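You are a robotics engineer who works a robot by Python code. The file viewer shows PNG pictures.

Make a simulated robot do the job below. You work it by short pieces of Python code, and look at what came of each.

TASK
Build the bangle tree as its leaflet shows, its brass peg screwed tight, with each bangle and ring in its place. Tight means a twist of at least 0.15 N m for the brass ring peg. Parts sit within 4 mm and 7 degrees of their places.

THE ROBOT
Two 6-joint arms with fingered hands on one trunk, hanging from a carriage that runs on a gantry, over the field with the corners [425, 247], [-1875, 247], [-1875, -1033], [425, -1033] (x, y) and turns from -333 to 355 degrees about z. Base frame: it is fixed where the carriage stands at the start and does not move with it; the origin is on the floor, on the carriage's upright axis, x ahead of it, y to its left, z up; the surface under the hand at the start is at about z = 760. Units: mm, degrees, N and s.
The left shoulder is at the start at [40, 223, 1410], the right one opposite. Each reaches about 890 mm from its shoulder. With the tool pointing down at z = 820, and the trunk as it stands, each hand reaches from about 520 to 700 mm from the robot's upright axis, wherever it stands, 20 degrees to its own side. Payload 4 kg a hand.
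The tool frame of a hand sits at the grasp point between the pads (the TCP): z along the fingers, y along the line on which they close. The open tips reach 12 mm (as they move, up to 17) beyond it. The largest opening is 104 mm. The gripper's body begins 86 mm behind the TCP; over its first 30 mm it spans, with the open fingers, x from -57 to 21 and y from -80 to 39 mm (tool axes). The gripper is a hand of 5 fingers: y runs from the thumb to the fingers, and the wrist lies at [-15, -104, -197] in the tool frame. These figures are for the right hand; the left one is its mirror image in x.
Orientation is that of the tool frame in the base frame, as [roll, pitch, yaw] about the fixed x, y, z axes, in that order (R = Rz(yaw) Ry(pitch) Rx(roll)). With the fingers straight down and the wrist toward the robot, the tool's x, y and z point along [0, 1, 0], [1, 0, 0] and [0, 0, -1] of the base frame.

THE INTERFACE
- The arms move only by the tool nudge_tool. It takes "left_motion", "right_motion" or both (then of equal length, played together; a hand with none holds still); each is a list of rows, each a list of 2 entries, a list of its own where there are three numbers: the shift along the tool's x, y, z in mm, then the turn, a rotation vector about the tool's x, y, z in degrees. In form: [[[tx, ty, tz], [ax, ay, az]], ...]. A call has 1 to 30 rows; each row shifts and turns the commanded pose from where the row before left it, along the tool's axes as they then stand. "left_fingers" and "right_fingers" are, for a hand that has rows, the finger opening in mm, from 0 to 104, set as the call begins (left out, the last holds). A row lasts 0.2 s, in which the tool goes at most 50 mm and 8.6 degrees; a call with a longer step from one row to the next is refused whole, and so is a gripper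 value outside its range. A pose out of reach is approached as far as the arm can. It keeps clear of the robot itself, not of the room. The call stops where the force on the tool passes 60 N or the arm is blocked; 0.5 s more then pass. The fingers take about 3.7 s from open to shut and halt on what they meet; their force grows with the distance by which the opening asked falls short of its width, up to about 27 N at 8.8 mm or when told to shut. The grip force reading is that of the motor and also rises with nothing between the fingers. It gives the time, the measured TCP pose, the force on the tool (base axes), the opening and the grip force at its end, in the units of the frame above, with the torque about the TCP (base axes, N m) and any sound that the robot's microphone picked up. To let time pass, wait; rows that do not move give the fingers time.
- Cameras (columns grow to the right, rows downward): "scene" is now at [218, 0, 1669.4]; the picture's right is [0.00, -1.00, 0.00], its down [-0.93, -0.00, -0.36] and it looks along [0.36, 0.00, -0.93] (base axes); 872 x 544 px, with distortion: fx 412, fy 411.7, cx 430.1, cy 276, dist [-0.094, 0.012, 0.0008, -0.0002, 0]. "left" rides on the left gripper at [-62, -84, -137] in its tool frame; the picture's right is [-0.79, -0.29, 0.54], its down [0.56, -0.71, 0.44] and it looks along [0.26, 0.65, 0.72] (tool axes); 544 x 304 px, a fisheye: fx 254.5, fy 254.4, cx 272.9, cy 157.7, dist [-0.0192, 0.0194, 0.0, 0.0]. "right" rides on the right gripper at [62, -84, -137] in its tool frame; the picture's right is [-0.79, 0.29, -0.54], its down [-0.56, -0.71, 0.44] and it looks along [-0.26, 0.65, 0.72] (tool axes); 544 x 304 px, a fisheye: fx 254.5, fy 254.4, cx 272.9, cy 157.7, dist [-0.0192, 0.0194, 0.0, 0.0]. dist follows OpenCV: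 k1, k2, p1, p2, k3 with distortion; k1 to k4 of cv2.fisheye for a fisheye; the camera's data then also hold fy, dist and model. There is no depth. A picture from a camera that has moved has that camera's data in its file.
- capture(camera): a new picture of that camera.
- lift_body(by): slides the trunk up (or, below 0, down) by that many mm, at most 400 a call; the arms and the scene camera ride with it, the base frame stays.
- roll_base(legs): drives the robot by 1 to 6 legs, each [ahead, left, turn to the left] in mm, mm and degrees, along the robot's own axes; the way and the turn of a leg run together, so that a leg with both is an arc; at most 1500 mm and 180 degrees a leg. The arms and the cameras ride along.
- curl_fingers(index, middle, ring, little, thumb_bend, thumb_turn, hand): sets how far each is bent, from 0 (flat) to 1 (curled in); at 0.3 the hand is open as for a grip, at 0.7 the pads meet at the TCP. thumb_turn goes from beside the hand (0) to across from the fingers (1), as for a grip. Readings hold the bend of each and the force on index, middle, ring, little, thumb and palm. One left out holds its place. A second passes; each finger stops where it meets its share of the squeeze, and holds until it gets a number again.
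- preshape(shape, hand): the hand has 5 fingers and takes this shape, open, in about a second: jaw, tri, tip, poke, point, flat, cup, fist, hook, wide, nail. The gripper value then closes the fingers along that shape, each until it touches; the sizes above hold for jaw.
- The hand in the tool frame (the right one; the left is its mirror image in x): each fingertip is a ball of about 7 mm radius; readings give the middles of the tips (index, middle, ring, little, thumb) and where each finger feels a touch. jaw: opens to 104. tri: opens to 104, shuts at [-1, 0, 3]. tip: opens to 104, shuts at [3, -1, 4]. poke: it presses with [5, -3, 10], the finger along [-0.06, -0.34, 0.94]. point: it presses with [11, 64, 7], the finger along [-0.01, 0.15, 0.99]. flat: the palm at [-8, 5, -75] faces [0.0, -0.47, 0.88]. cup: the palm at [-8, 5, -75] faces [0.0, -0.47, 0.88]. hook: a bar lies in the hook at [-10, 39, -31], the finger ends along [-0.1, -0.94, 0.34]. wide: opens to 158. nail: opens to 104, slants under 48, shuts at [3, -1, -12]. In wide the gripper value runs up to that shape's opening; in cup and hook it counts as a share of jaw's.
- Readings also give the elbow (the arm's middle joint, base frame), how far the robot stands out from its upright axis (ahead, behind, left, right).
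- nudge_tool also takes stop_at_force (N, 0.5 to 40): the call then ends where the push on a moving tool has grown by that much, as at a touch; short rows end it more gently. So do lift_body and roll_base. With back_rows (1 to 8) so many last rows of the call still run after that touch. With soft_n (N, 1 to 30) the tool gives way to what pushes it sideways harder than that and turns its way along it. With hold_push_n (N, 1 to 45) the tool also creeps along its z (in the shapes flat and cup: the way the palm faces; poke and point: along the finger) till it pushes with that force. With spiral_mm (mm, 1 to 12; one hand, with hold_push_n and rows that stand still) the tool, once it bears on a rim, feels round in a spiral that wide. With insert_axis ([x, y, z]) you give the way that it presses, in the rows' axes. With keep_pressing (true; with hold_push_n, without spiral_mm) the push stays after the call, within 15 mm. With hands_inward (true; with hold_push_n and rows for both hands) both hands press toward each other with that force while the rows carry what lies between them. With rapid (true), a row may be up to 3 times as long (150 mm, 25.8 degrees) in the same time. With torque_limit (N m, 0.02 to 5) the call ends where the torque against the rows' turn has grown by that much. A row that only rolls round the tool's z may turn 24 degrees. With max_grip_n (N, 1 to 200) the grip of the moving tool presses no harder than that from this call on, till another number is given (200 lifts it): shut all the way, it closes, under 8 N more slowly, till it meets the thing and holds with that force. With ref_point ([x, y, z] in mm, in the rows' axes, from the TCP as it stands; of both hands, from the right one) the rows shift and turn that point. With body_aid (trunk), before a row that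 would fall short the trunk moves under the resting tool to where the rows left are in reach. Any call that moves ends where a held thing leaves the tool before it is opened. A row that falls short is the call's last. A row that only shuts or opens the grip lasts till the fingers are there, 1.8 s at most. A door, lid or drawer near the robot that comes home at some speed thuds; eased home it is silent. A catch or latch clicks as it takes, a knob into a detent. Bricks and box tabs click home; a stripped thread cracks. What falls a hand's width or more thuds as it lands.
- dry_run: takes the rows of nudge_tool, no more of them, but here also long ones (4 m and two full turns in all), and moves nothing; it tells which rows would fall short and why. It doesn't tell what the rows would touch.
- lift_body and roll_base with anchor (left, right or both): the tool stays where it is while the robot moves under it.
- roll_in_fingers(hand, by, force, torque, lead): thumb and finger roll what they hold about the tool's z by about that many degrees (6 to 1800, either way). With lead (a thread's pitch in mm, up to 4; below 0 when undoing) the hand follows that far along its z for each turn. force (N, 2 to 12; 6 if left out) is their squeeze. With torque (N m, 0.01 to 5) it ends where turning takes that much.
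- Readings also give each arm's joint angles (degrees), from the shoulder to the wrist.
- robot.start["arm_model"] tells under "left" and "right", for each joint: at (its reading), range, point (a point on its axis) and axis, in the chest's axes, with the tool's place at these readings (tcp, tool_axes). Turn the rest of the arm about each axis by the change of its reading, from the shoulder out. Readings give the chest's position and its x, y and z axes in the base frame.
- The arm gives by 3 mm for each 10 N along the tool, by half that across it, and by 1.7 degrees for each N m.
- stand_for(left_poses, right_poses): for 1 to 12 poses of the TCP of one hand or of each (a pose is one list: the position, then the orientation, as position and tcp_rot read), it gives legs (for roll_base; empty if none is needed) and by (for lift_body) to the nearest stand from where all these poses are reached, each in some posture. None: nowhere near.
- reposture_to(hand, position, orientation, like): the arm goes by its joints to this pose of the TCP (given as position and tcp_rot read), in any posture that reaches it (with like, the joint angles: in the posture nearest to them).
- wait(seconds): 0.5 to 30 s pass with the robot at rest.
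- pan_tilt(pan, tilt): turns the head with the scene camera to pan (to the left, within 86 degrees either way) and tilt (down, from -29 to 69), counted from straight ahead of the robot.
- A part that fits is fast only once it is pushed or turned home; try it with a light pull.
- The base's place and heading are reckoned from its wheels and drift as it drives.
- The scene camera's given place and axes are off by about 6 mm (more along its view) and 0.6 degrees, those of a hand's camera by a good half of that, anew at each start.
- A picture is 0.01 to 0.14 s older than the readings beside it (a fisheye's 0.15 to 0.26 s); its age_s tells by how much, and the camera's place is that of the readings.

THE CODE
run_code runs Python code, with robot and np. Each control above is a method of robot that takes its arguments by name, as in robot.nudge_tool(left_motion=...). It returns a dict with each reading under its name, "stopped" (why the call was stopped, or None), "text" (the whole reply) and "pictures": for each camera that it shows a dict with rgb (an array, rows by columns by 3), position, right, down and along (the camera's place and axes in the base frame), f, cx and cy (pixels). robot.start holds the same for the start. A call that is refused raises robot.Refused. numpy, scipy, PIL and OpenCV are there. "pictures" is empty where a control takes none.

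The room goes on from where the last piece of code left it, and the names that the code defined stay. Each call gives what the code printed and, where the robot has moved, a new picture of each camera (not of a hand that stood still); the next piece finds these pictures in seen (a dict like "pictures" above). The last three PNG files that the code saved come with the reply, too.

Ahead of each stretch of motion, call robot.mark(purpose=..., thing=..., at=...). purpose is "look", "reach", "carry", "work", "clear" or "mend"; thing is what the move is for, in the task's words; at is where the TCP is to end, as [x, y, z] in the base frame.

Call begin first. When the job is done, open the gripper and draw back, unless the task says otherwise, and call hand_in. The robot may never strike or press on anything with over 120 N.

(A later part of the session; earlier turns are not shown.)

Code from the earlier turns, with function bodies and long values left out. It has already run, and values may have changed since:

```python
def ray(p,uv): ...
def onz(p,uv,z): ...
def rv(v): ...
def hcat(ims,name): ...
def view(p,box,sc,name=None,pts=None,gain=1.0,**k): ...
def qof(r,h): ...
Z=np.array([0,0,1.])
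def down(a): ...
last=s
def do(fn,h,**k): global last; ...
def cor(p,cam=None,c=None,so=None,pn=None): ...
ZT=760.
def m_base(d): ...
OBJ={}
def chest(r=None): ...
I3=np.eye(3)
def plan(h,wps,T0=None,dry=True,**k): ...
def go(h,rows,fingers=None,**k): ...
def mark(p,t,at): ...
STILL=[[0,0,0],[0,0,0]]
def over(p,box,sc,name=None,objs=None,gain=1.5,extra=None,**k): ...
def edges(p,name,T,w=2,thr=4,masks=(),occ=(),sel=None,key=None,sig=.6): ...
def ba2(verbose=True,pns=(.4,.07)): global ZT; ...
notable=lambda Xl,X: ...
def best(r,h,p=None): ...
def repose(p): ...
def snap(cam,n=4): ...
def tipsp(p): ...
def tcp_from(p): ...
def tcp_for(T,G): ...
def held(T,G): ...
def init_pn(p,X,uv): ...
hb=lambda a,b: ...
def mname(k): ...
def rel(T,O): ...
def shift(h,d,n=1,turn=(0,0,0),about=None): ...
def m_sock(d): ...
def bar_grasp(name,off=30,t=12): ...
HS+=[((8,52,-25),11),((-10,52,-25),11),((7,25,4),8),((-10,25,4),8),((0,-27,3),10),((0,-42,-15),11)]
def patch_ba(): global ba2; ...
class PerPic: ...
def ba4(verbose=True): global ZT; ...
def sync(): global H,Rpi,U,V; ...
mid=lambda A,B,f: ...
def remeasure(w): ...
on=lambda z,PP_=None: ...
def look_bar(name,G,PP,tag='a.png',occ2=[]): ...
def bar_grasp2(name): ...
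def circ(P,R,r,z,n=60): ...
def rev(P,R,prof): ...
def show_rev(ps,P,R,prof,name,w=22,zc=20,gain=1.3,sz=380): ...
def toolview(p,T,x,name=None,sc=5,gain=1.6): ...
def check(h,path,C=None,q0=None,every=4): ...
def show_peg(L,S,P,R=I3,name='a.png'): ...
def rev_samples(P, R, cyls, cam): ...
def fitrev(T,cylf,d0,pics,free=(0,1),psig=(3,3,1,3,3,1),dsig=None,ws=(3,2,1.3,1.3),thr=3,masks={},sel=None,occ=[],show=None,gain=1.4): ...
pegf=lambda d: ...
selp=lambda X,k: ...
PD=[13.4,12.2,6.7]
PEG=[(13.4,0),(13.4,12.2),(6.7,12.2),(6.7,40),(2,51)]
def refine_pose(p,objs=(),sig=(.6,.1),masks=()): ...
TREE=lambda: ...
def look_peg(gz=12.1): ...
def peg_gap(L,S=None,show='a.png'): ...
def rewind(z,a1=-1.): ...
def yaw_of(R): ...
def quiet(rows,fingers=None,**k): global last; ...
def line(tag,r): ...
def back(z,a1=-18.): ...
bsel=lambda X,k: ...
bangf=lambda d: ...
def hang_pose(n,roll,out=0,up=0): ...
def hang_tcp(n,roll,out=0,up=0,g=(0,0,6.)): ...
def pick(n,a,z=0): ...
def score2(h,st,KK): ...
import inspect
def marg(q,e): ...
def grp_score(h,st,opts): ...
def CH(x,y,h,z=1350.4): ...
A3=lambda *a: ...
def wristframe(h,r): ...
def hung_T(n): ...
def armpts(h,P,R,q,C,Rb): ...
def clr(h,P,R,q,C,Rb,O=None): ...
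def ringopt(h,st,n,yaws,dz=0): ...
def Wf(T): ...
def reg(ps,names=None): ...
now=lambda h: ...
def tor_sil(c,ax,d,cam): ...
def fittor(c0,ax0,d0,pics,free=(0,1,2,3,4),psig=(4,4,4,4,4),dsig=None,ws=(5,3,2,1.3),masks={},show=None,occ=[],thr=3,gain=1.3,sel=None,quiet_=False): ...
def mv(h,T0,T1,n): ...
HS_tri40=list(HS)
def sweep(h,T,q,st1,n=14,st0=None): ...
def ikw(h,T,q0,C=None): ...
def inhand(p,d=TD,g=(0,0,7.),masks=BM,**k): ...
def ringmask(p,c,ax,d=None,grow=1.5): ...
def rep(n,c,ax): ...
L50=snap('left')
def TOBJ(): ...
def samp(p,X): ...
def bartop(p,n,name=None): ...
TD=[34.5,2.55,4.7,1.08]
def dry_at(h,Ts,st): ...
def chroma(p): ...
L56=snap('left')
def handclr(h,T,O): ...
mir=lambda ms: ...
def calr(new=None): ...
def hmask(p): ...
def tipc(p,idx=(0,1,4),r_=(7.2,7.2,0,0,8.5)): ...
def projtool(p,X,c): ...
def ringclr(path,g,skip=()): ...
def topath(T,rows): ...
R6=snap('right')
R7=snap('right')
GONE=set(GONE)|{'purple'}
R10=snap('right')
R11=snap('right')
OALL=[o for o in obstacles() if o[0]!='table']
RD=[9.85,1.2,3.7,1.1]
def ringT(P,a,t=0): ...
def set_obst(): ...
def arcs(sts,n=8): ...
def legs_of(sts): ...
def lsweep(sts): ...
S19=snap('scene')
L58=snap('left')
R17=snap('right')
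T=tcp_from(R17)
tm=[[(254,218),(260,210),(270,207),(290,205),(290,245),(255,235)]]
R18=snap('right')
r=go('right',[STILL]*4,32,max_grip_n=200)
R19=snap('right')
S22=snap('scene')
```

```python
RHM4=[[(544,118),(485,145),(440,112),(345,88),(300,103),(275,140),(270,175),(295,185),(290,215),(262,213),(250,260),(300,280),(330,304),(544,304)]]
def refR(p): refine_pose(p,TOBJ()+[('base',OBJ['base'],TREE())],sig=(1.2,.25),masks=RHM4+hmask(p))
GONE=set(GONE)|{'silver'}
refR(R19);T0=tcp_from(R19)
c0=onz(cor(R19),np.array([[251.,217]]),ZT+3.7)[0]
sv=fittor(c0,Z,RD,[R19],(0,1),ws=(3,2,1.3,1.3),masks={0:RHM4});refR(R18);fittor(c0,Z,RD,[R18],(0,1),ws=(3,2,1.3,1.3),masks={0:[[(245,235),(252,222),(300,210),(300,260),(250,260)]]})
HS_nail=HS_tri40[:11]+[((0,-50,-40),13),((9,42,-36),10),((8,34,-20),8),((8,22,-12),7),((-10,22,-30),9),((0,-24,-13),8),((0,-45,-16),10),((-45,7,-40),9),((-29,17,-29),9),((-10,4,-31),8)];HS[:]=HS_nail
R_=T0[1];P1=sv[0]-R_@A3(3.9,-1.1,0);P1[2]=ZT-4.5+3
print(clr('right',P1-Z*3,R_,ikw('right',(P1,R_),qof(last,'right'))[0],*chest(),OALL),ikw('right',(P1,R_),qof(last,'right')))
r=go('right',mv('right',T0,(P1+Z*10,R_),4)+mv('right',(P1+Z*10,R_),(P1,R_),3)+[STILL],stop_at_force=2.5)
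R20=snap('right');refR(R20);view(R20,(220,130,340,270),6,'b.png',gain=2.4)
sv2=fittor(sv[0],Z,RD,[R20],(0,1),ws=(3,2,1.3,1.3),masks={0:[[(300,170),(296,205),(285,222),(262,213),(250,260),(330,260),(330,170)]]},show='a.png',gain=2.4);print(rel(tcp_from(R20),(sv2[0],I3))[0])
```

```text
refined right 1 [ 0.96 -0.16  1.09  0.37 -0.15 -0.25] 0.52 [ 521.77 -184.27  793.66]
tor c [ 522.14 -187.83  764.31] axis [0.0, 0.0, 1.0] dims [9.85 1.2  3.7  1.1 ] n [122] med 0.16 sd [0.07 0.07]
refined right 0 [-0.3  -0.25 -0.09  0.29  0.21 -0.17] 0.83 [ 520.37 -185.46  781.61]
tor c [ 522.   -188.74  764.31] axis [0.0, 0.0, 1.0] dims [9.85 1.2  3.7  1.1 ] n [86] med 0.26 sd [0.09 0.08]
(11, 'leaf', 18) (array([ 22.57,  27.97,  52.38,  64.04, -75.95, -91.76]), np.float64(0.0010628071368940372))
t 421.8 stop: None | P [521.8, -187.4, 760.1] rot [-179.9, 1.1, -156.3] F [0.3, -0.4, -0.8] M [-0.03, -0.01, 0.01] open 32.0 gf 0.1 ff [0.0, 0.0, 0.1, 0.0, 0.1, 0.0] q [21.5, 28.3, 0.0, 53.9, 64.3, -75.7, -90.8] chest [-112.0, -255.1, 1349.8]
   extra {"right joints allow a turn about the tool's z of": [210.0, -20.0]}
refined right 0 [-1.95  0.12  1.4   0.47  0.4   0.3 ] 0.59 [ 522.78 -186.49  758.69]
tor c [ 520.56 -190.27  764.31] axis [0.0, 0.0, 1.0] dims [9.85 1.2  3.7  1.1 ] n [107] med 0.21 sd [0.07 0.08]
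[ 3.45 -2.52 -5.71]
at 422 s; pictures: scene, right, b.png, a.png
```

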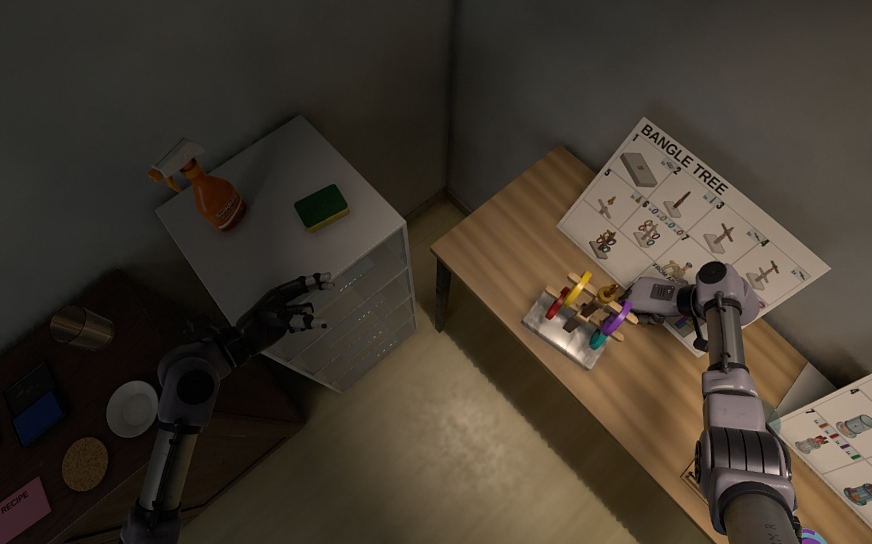

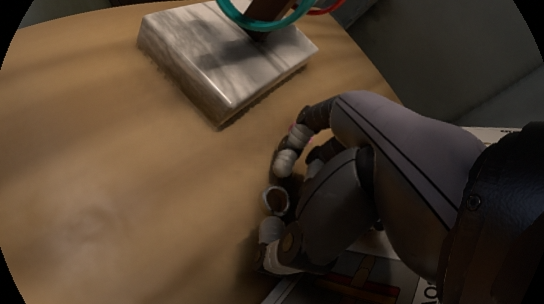

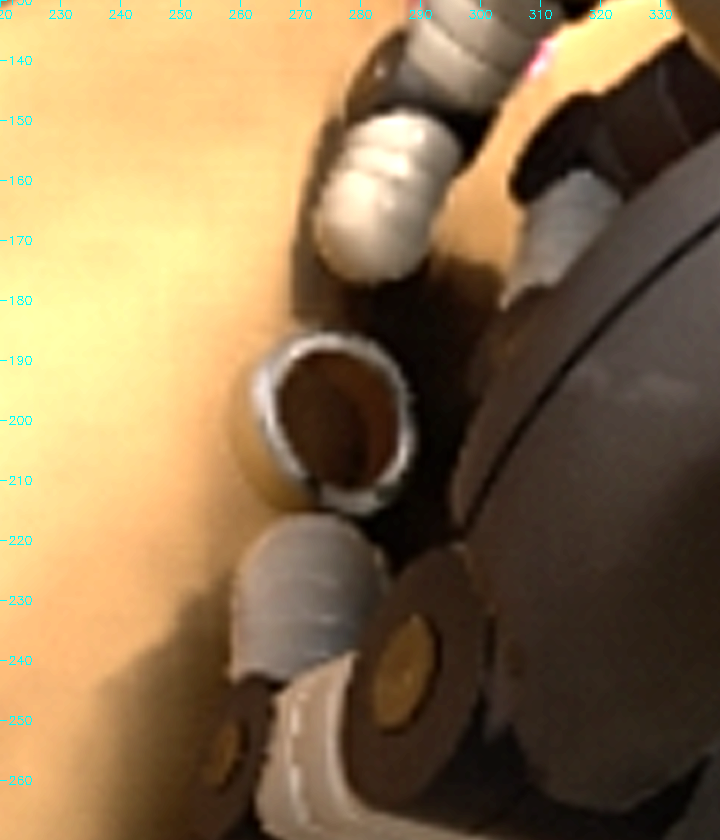

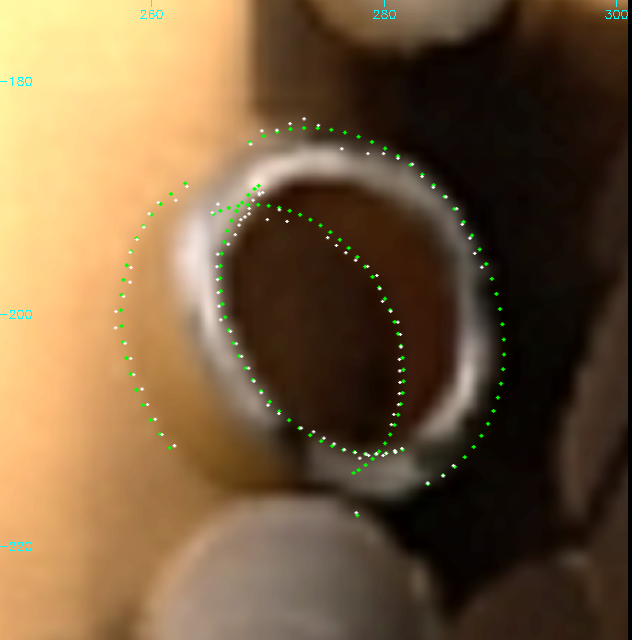

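```python
r=go('right',[STILL]*4,hold_push_n=3)
if r['right_ft_force'][2]>1.5:
    r=go('right',[STILL]*6,0,max_grip_n=5,hold_push_n=3);print(r['right_fingertips'])
R21=snap('right');view(R21,(220,130,340,270),6,'b.png',gain=2.4)
```

```text
t 422.8 stop: None | P [523.8, -187.4, 755.5] rot [-179.9, 1.1, -156.3] F [0.9, -0.8, 0.4] M [0.0, 0.01, 0.02] open 32.0 gf 0.1 ff [0.3, 0.0, 0.0, 0.0, 0.1, 0.1] q [22.1, 28.0, 0.0, 52.4, 64.2, -75.3, -91.8] chest [-112.0, -255.1, 1349.8]
   extra {'left_mean force': [-0.26, -0.33, -0.08], 'right_mean force': [0.09, 0.32, -0.25], 'right_touch': [[11.5, 17.9, -5.6], None, None, None, None], "right joints allow a turn about the tool's z of": [210.0, -20.0]}
at 423 s; pictures: scene, right, b.png
```

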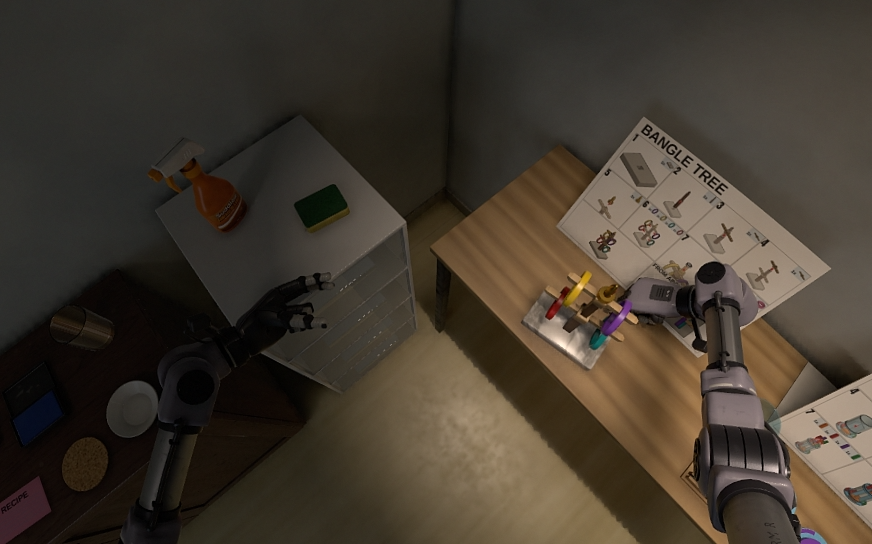

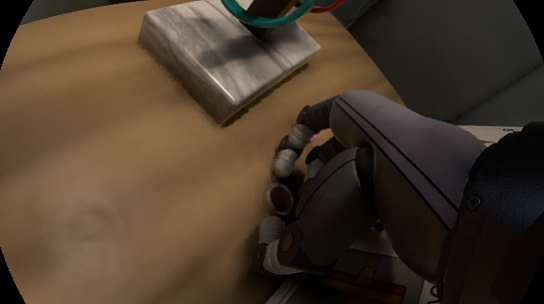

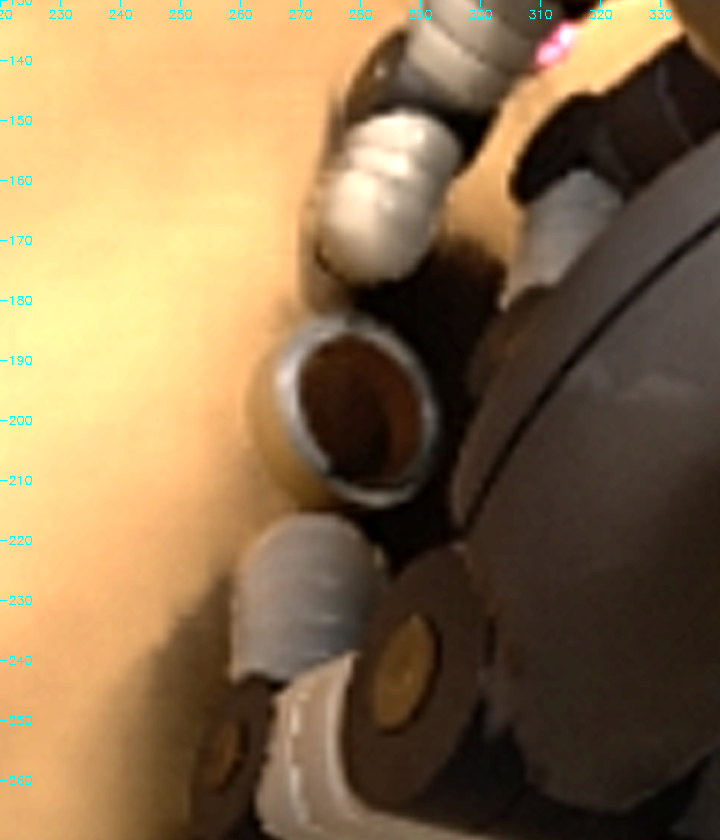

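```python
NM=[[(310,160),(296,205),(285,222),(275,214),(262,218),(250,260),(330,260),(330,160)]]
def ring_in(p,g,free=(0,1),ax=(0,0,1),masks=NM,psig=(2,2,1,6,6),**k):
    T=tcp_from(p);c,a_,_=fittor(T[0]+T[1]@np.array(g,float),T[1]@np.array(ax,float),RD,[p],free,psig=psig,masks={0:masks},ws=(2.5,1.5,1.3),gain=2.4,quiet_=True,**k)
    g,a_=T[1].T@(c-T[0]),T[1].T@a_;print('  ring in hand',g,np.degrees(a_[:2]));return g,a_
g,_=ring_in(R21,(4,-1.5,-9.3),show='a.png')
if abs(g[0]-3.9)<1.6:
    r=go('right',[STILL]*3,hold_push_n=3)
    r=go('right',[STILL]*6,0,max_grip_n=5,hold_push_n=3);print(r['right_fingertips'])
    R22=snap('right');view(R22,(220,130,340,270),6,'b.png',gain=2.4)
```

```text
ring in hand [ 2.9  -2.2  -9.28] [0. 0.]
t 423.9 stop: None | P [523.6, -187.8, 753.5] rot [-179.9, 1.1, -156.3] F [-1.0, 0.4, 4.3] M [-0.02, 0.07, -0.03] open 32.5 gf 0.0 ff [3.5, 0.1, 0.0, 0.1, 1.1, 0.0] q [22.4, 27.9, 0.0, 51.8, 64.1, -75.3, -92.2] chest [-111.9, -255.1, 1349.8]
   extra {'left_mean force': [-0.19, 0.04, 0.16], 'right_mean force': [-0.52, -0.27, 3.67], 'right_touch': [[10.9, 17.9, -6.3], None, None, None, [4.9, -19.0, -5.0]], "right joints allow a turn about the tool's z of": [210.0, -10.0]}
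t 426.1 stop: None | P [523.5, -187.6, 753.5] rot [-179.9, 1.1, -156.3] F [-0.2, 0.5, 3.6] M [0.05, 0.04, -0.01] open 17.7 gf 4.8 ff [6.6, 0.0, 0.0, 0.0, 4.2, 0.1] q [22.3, 27.9, 0.0, 51.8, 64.1, -75.2, -92.1] chest [-111.9, -255.0, 1349.8]
   extra {'left_mean force': [0.08, -0.16, -0.04], 'right_mean force': [-0.49, 0.31, 2.86], 'right_touch': [[5.4, 9.6, -7.1], None, None, None, [-0.7, -12.3, -13.2]], "right joints allow a turn about the tool's z of": [210.0, -10.0]}
[[6.9, 12.7, -11.9], [-9.7, -3.3, -57.1], [-27.1, -6.6, -64.4], [-41.8, -8.1, -69.3], [0.1, -17.6, -14.4]]
at 426 s; pictures: scene, right, a.png, b.png
```

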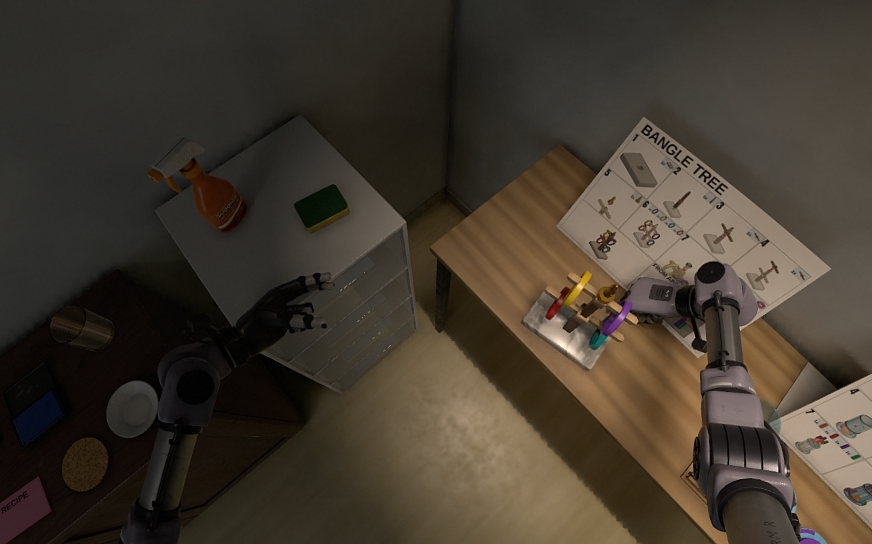

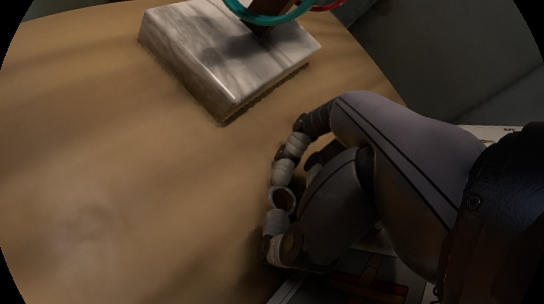

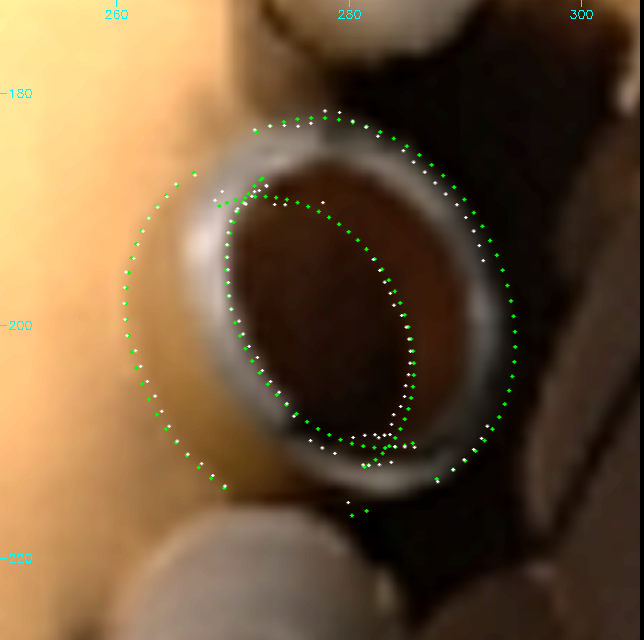

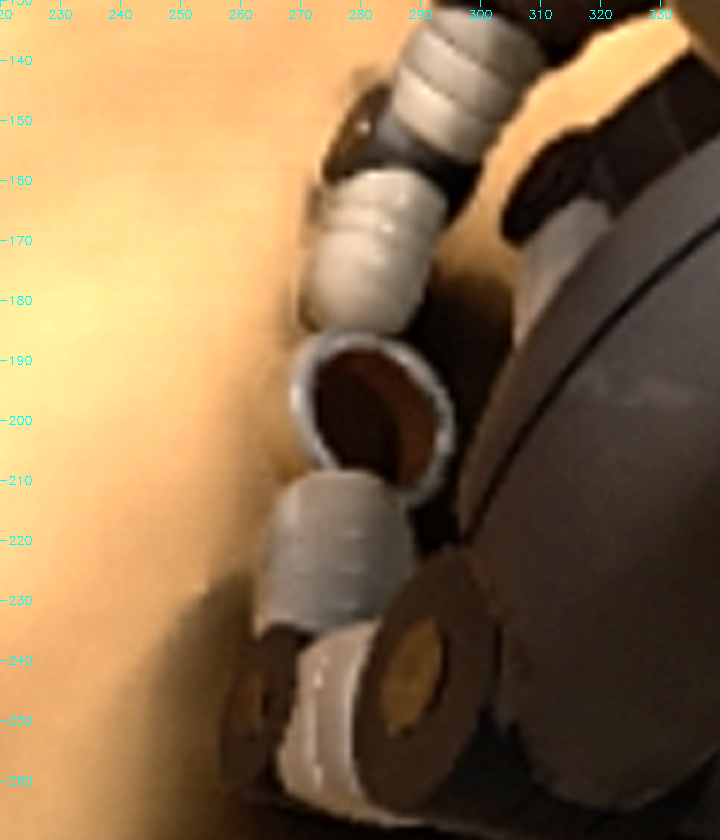

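```python
mark('carry','silver ring',[394.5,-113.4,990])
r=go('right',shift('right',A3(0,0,12),2)+[STILL]*3);print(r['right_fingertips'])
R23=snap('right');hcat([view(p,(240,155,320,245),9,gain=2.4) for p in (R22,R23)],'b.png')
```

```text
t 427.2 stop: None | P [524.6, -185.7, 764.6] rot [-179.8, 1.1, -156.3] F [0.6, 0.0, 0.2] M [0.01, -0.06, -0.01] open 15.8 gf 3.0 ff [2.6, 0.1, 0.1, 0.0, 2.5, 0.1] q [21.1, 28.5, 0.0, 55.3, 64.3, -76.2, -89.8] chest [-112.0, -255.1, 1349.8]
   extra {'left_mean force': [-0.12, -0.12, -0.09], 'right_mean force': [-0.32, 0.0, -0.27], 'right_touch': [[3.3, 9.1, -10.3], None, None, None, [0.2, -11.6, -12.8]], "right joints allow a turn about the tool's z of": [210.0, -20.0]}
[[6.9, 12.7, -11.9], [-9.7, -4.6, -54.5], [-26.5, -5.5, -61.8], [-42.7, -8.6, -67.6], [-0.5, -18.6, -13.6]]
at 427 s; pictures: scene, right, b.png
```

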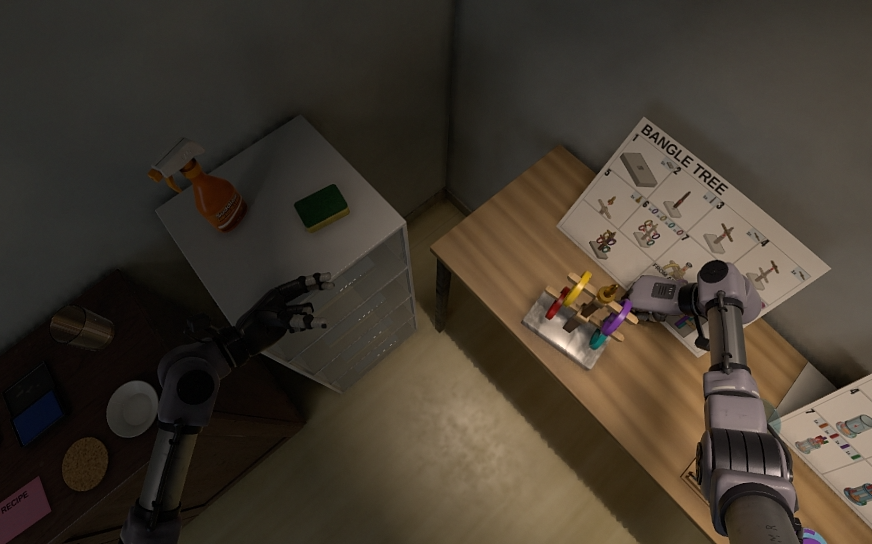

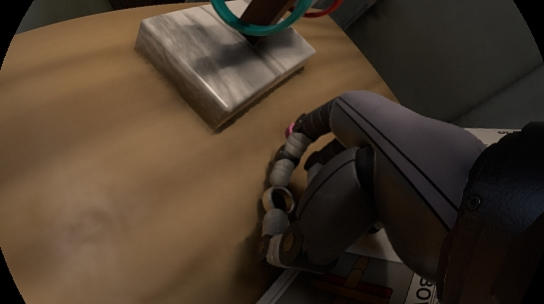

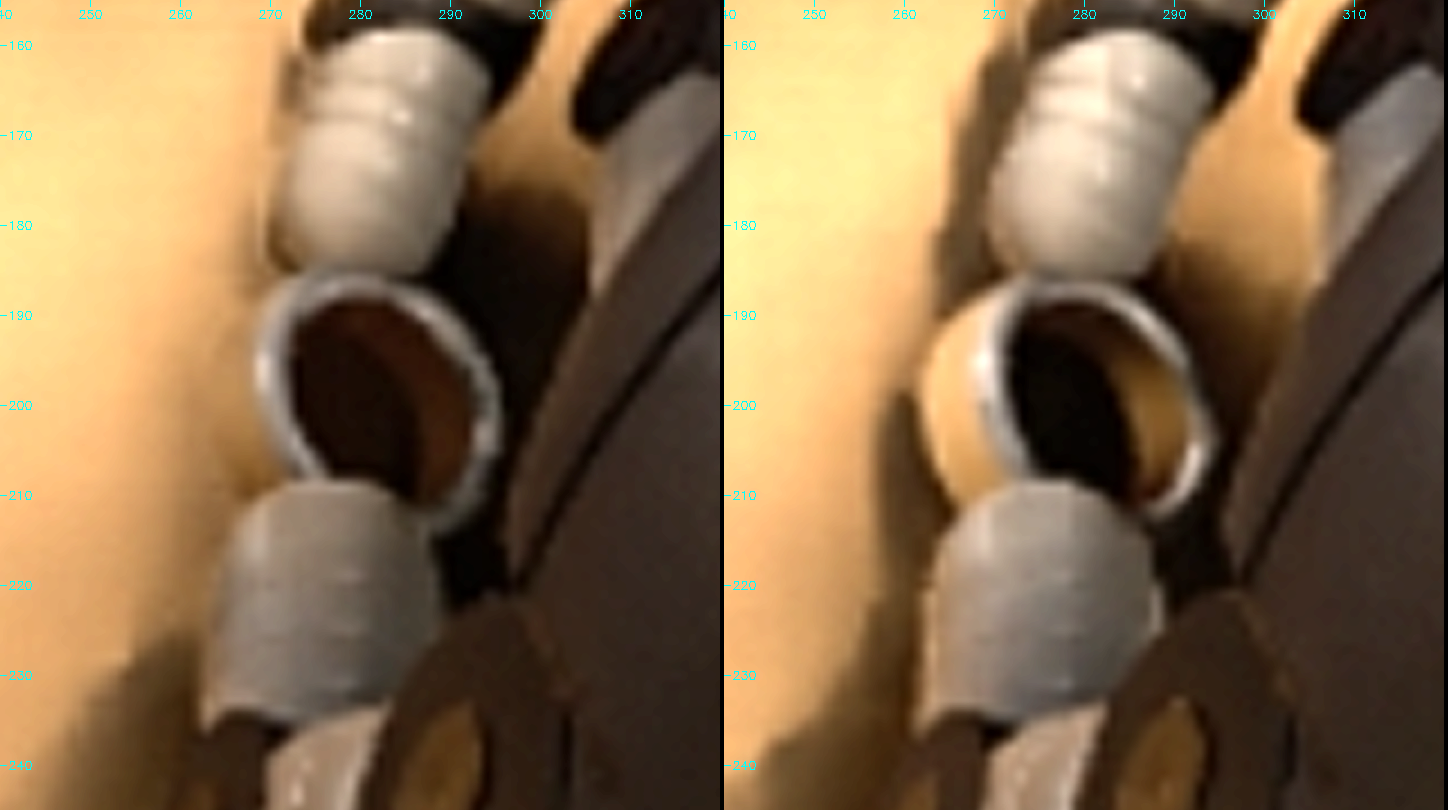

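```python
NM2=[[(310,160),(297,205),(292,222),(284,210),(276,207),(267,210),(262,222),(250,260),(330,260),(330,160)]]
g0,a0=ring_in(R22,(2.3,-3,-10.5),(0,1,2,3,4),masks=NM2)
g1,a1=ring_in(R23,g0,(0,1,2,3,4),ax=(.15,0,.99),masks=NM2,show='a.png')
r=go('right',shift('right',A3(-3,0,24),3)+[STILL]*2);print(r['right_fingertips'])
R24=snap('right');g2,a2_=ring_in(R24,g1,(0,1,2,3,4),ax=a1,masks=NM2);hcat([view(p,(240,155,320,245),9,gain=2.4) for p in (R23,R24)],'b.png')
```

```text
ring in hand [ 0.42 -1.1  -7.37] [ 0.88 -1.54]
  ring in hand [-1.05  1.78 -2.21] [-0.44 -3.32]
t 428.4 stop: None | P [521.5, -187.8, 789.5] rot [-179.8, 1.1, -156.3] F [1.4, -0.3, 0.1] M [0.0, 0.0, 0.0] open 15.8 gf 2.8 ff [2.6, 0.1, 0.0, 0.0, 2.5, 0.0] q [17.5, 30.5, 0.0, 64.5, 65.6, -78.2, -84.0] chest [-112.0, -255.0, 1349.8]
   extra {'left_mean force': [-0.52, -0.46, -0.48], 'right_mean force': [0.2, -0.04, -0.19], 'right_touch': [[3.4, 8.9, -9.8], None, None, None, [0.1, -12.3, -11.6]], "right joints allow a turn about the tool's z of": [230.0, -40.0]}
[[6.9, 12.7, -11.9], [-9.7, -4.6, -54.5], [-27.4, -5.0, -61.0], [-42.7, -8.6, -67.6], [-0.5, -18.6, -13.6]]
  ring in hand [ 0.84 -1.31 -6.69] [ 1.21 -2.61]
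at 428 s; pictures: scene, right, a.png, b.png
```

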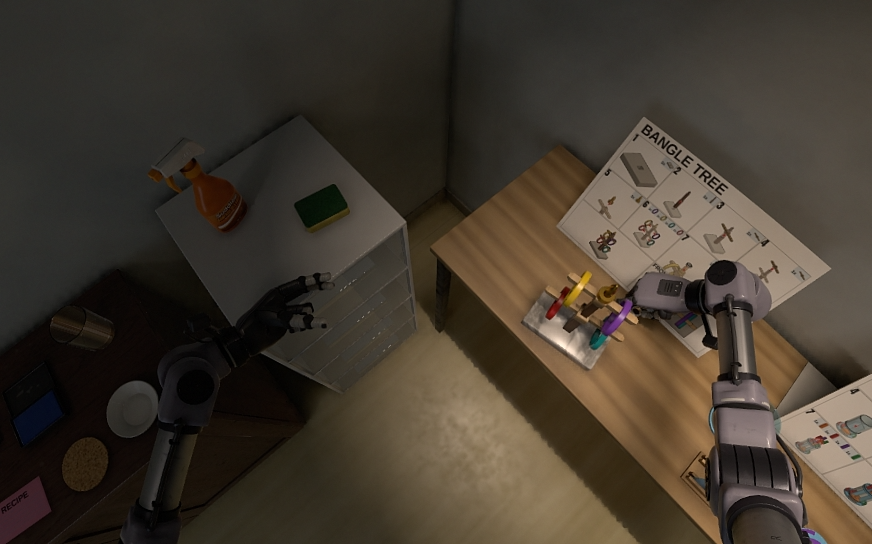

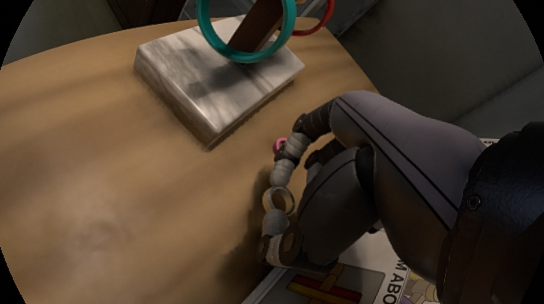

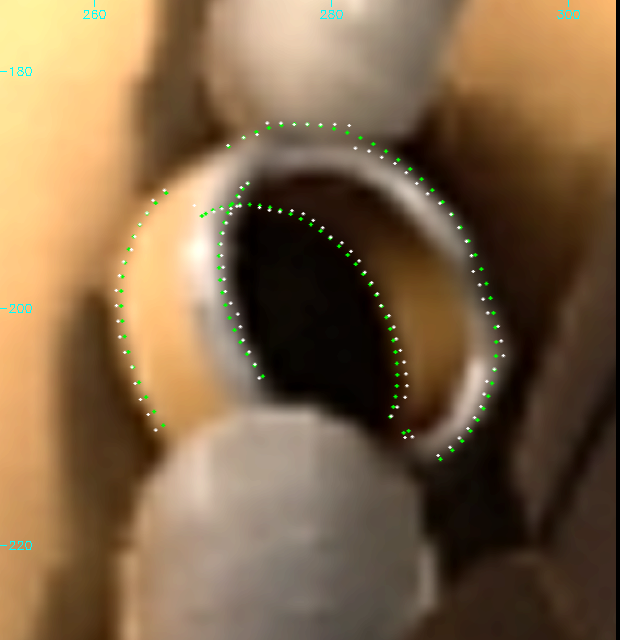

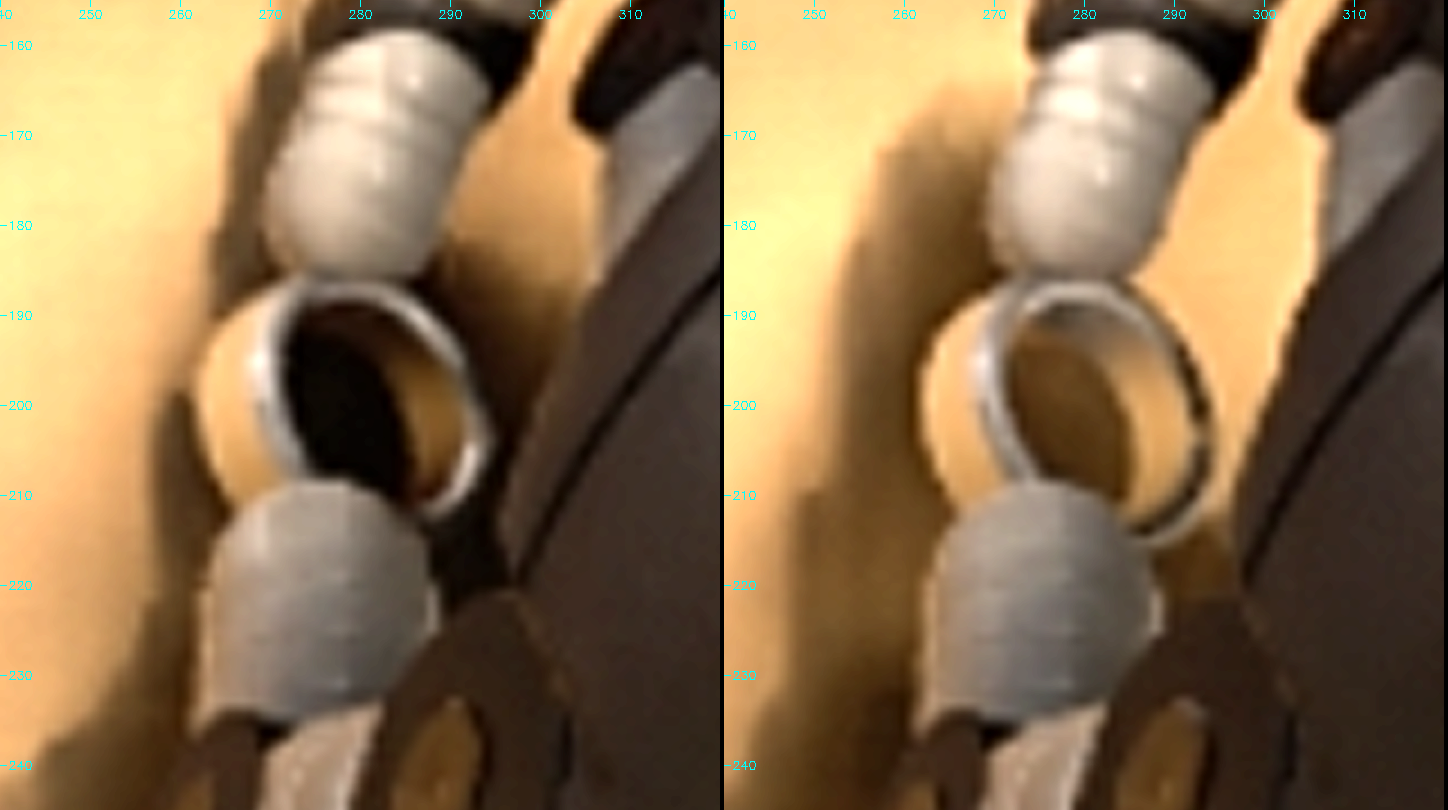

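```python
T=tcp_from(R24);pc=cor(R24)
for uv in ((312,162),(305,188)):
    d=T[1].T@ray(pc,np.array([uv],float))[0];o=T[1].T@(pc['position']-T[0]);print(o+d*(-5-o[0])/d[0])
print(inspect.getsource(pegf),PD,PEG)
gr=A3(1.6,-2.3,-8.4);PA=A3(394.6,-113.4,0)
Rp=down(104)@rv([0,-1,0]);pegT=lambda z,g=None,R=None:(PA+Z*z-(Rp if R is None else R)@(gr if g is None else g),Rp if R is None else R)
T0=now('right');Ta=pegT(1040)
rows=plan('right',[(A3(505,-180,900),T0[1],32),(A3(470,-160,1015),Rp,32),(A3(425,-128,1042),Rp,26),(*Ta,16)],T0=T0)
show_rev([R6,R7,R10,R11,L50,L56,L58,S19],PA+Z*976.7,I3,[(13.4,0),(13.4,12.2),(6.7,12.2),(6.7,40.3),(1.5,51.3)],'a.png',w=26,zc=26)
```

```text
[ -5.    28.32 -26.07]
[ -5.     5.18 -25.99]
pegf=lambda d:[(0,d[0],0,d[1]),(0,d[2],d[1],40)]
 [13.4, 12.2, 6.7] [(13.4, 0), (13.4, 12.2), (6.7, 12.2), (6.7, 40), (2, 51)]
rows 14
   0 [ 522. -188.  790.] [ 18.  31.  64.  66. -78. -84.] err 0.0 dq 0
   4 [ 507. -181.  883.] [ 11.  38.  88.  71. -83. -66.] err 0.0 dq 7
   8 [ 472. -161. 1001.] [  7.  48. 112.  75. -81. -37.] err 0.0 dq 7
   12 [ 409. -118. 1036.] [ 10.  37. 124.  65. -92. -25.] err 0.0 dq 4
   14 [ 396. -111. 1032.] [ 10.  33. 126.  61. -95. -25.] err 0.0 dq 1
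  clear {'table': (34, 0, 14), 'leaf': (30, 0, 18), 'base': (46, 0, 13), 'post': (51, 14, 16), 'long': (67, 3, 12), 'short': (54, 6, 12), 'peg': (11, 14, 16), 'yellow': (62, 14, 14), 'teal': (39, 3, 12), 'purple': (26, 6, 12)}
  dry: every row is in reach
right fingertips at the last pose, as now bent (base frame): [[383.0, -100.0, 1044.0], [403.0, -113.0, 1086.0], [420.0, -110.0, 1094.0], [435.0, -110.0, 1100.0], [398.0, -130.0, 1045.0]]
at 428 s; pictures: scene, a.png
```

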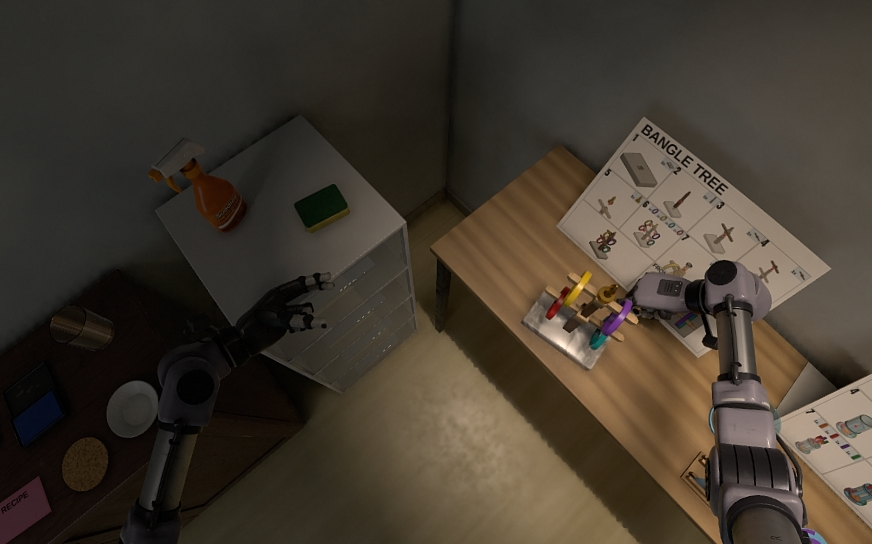

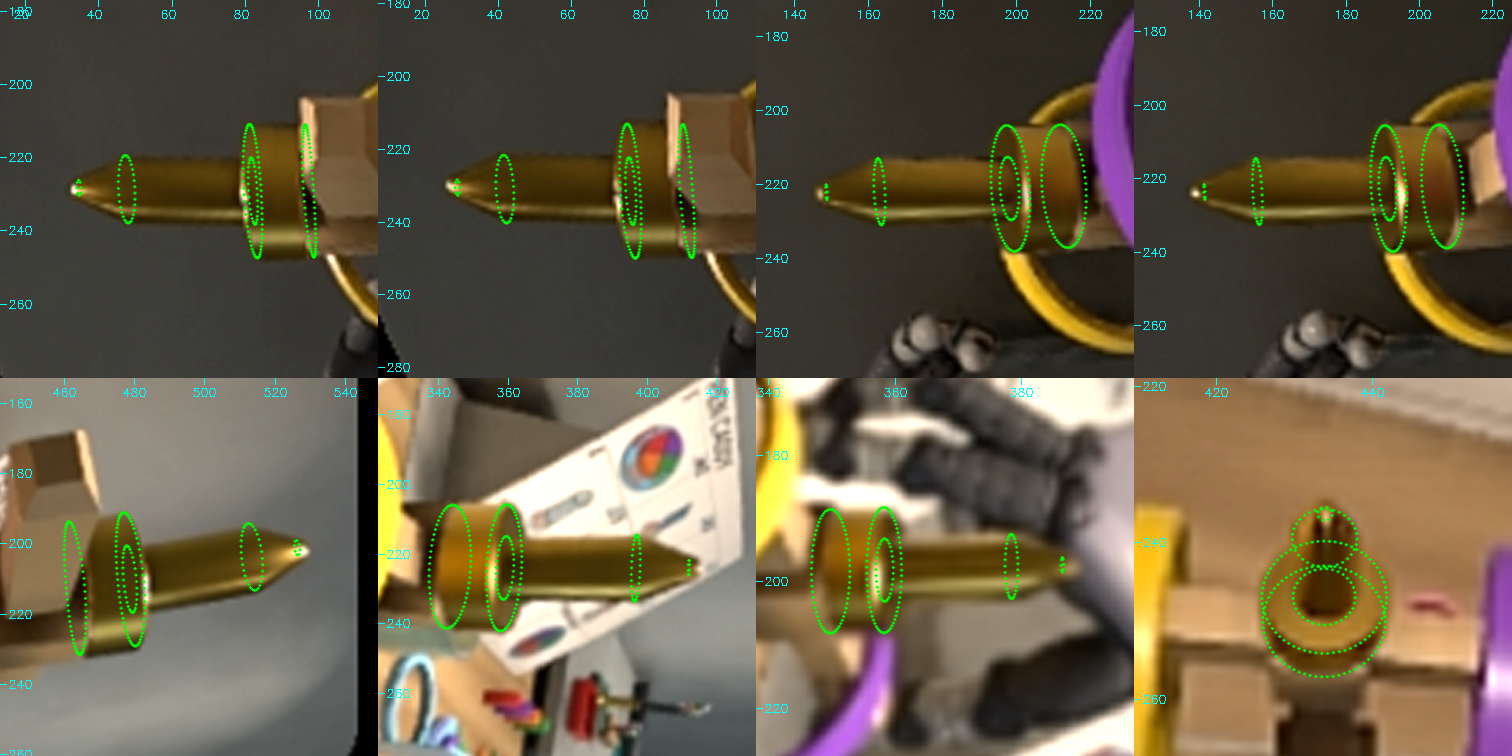

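```python
Rp=down(104)@rv([0,4.5,0]);Ta=pegT(1043)
rows=plan('right',[(A3(507,-180,900),T0[1],32),(A3(475,-160,1018),Rp,32),(A3(425,-128,1046),Rp,26),(*Ta,16)],T0=T0)
r=go('right',rows+[STILL]*2)
R25=snap('right');S23=snap('scene');L59=snap('left')
PEGP=[(13.4,0),(13.4,12.2),(6.5,12.2),(6.5,40.5),(1.3,53)]
over(R25,(150,100,380,304),4.2,'a.png',{'short':OBJ['short']},gain=1.8,ticks=20,extra=rev(PA+Z*976.9,I3,PEGP))
```

```text
rows 15
   0 [ 522. -188.  790.] [ 18.  31.  64.  66. -78. -84.] err 0.0 dq 0
   4 [ 510. -181.  878.] [ 12.  37.  86.  70. -83. -67.] err 0.0 dq 6
   8 [ 481. -164.  993.] [ 11.  46. 106.  77. -86. -40.] err 0.0 dq 7
   12 [ 421. -126. 1042.] [ 13.  41. 119.  73. -93. -24.] err 0.0 dq 3
   15 [ 395. -111. 1035.] [ 12.  34. 122.  67. -96. -23.] err 0.0 dq 1
  clear {'table': (34, 0, 14), 'leaf': (30, 0, 18), 'base': (46, 0, 13), 'post': (53, 15, 16), 'long': (69, 3, 12), 'short': (59, 6, 12), 'peg': (13, 15, 16), 'yellow': (66, 15, 14), 'teal': (41, 3, 12), 'purple': (31, 6, 12)}
  dry: every row is in reach
right fingertips at the last pose, as now bent (base frame): [[384.0, -100.0, 1048.0], [408.0, -112.0, 1088.0], [425.0, -109.0, 1094.0], [441.0, -109.0, 1099.0], [399.0, -130.0, 1048.0]]
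t 431.8 stop: None | P [393.6, -112.4, 1036.6] rot [180.0, -4.6, -165.7] F [-0.4, -0.2, 0.2] M [-0.03, 0.0, 0.0] open 15.4 gf 5.1 ff [5.2, 0.1, 0.0, 0.1, 5.2, 0.0] q [11.8, 35.1, 0.0, 122.7, 67.6, -96.1, -22.8] chest [-112.0, -255.1, 1349.8]
   extra {'left_mean force': [0.32, 0.1, -0.04], 'right_mean force': [0.04, 0.53, -0.44], 'right_touch': [[2.5, 9.3, -7.5], None, None, None, [-0.9, -13.0, -11.8]], "right joints allow a turn about the tool's z of": [90.0, -30.0]}
at 432 s; pictures: scene, right, a.png
```

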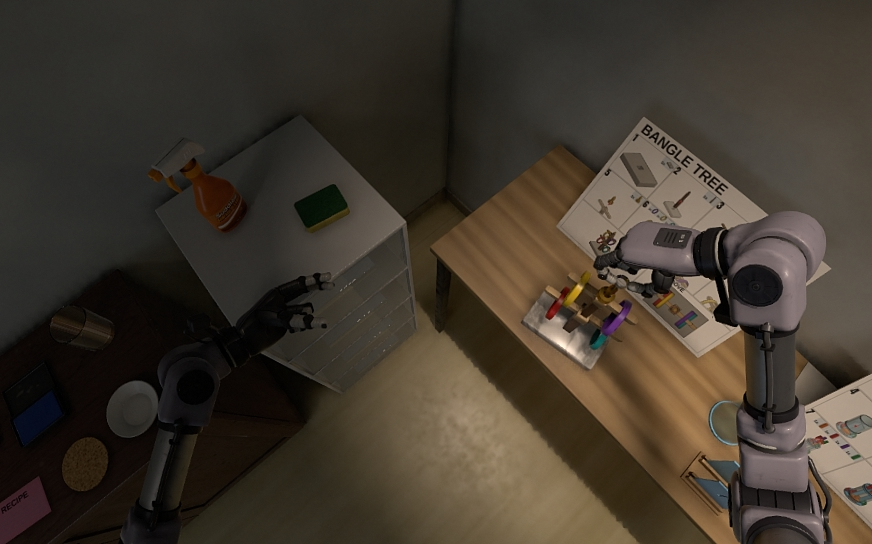

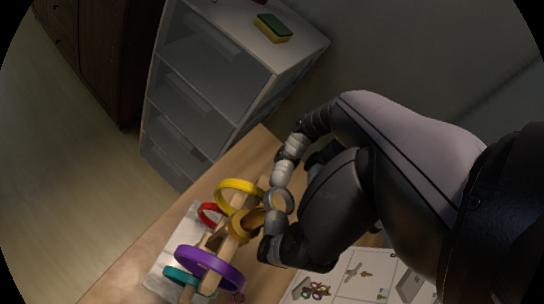

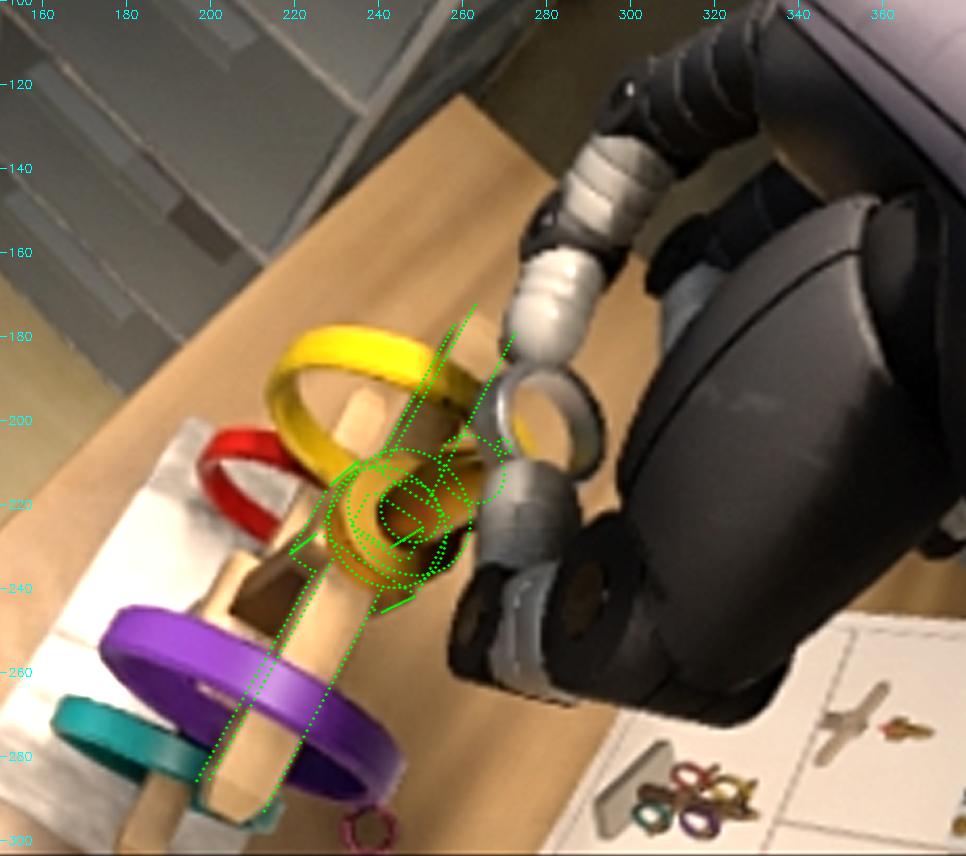

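```python
RHM5=[[(544,118),(485,145),(440,112),(345,88),(300,103),(272,150),(268,185),(260,198),(263,230),(255,245),(256,262),(300,275),(330,304),(544,304)]]
def pegrel(p,g,show=None):
    Pp,_,_=fitrev((PA+Z*976.9,I3),pegf,[13.4,12.2,6.5],[p],masks={0:RHM5},show=show,ws=(4,2.5,1.3,1.3),sel=lambda X,k:(X[:,2]<39)&(X[:,2]>.5),gain=2)
    T=tcp_from(p);c=T[0]+T[1]@g;print('  ring',c,'peg-ring',(Pp-c)[:2]);return Pp,c
g3,a3=ring_in(R25,gr,(0,1,3,4),masks=NM2,show='b.png')
Pp,c=pegrel(R25,g3,'a.png')
for n in ('yellow','purple'):
    c_,R_=hang_pose(n,0,1);cc,_,_=fittor(c_,R_[:,2],TD,[R25],(0,1,2),masks={0:RHM5},occ=TREE(),quiet_=True);print(n,cc-c_)
refine_pose(S23,TOBJ()+[('base',OBJ['base'],TREE())],sig=(3,.15),masks=hmask(S23))
hcat([view(S23,(585,250,645,315),12,gain=1.6),over(S23,(585,250,645,315),12,None,{},gain=1.6,extra=np.vstack([rev(PA+Z*976.9,I3,PEGP)[::2],circ(np.r_[PA[:2],c[2]],I3,9.85,3.7,24)]))],'c.png')
```

```text
ring in hand [ 1.6  -3.14 -8.4 ] [ 0.31 -1.58]
rev P [ 394.71 -115.37  976.9 ] axis [0.0, 0.0, 1.0] dims [13.4 12.2  6.5] n [85] med 0.26 sd [0.08 0.11]
  ring [ 394.74 -116.13 1044.44] peg-ring [-0.03  0.76]
yellow [ 0.17 -5.48  6.36]
purple [-0.01 -3.15  2.3 ]
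refined scene 19 [ 1.12  1.81 -1.38  0.13  0.02 -0.04] 0.29
at 432 s; pictures: b.png, a.png, c.png
```

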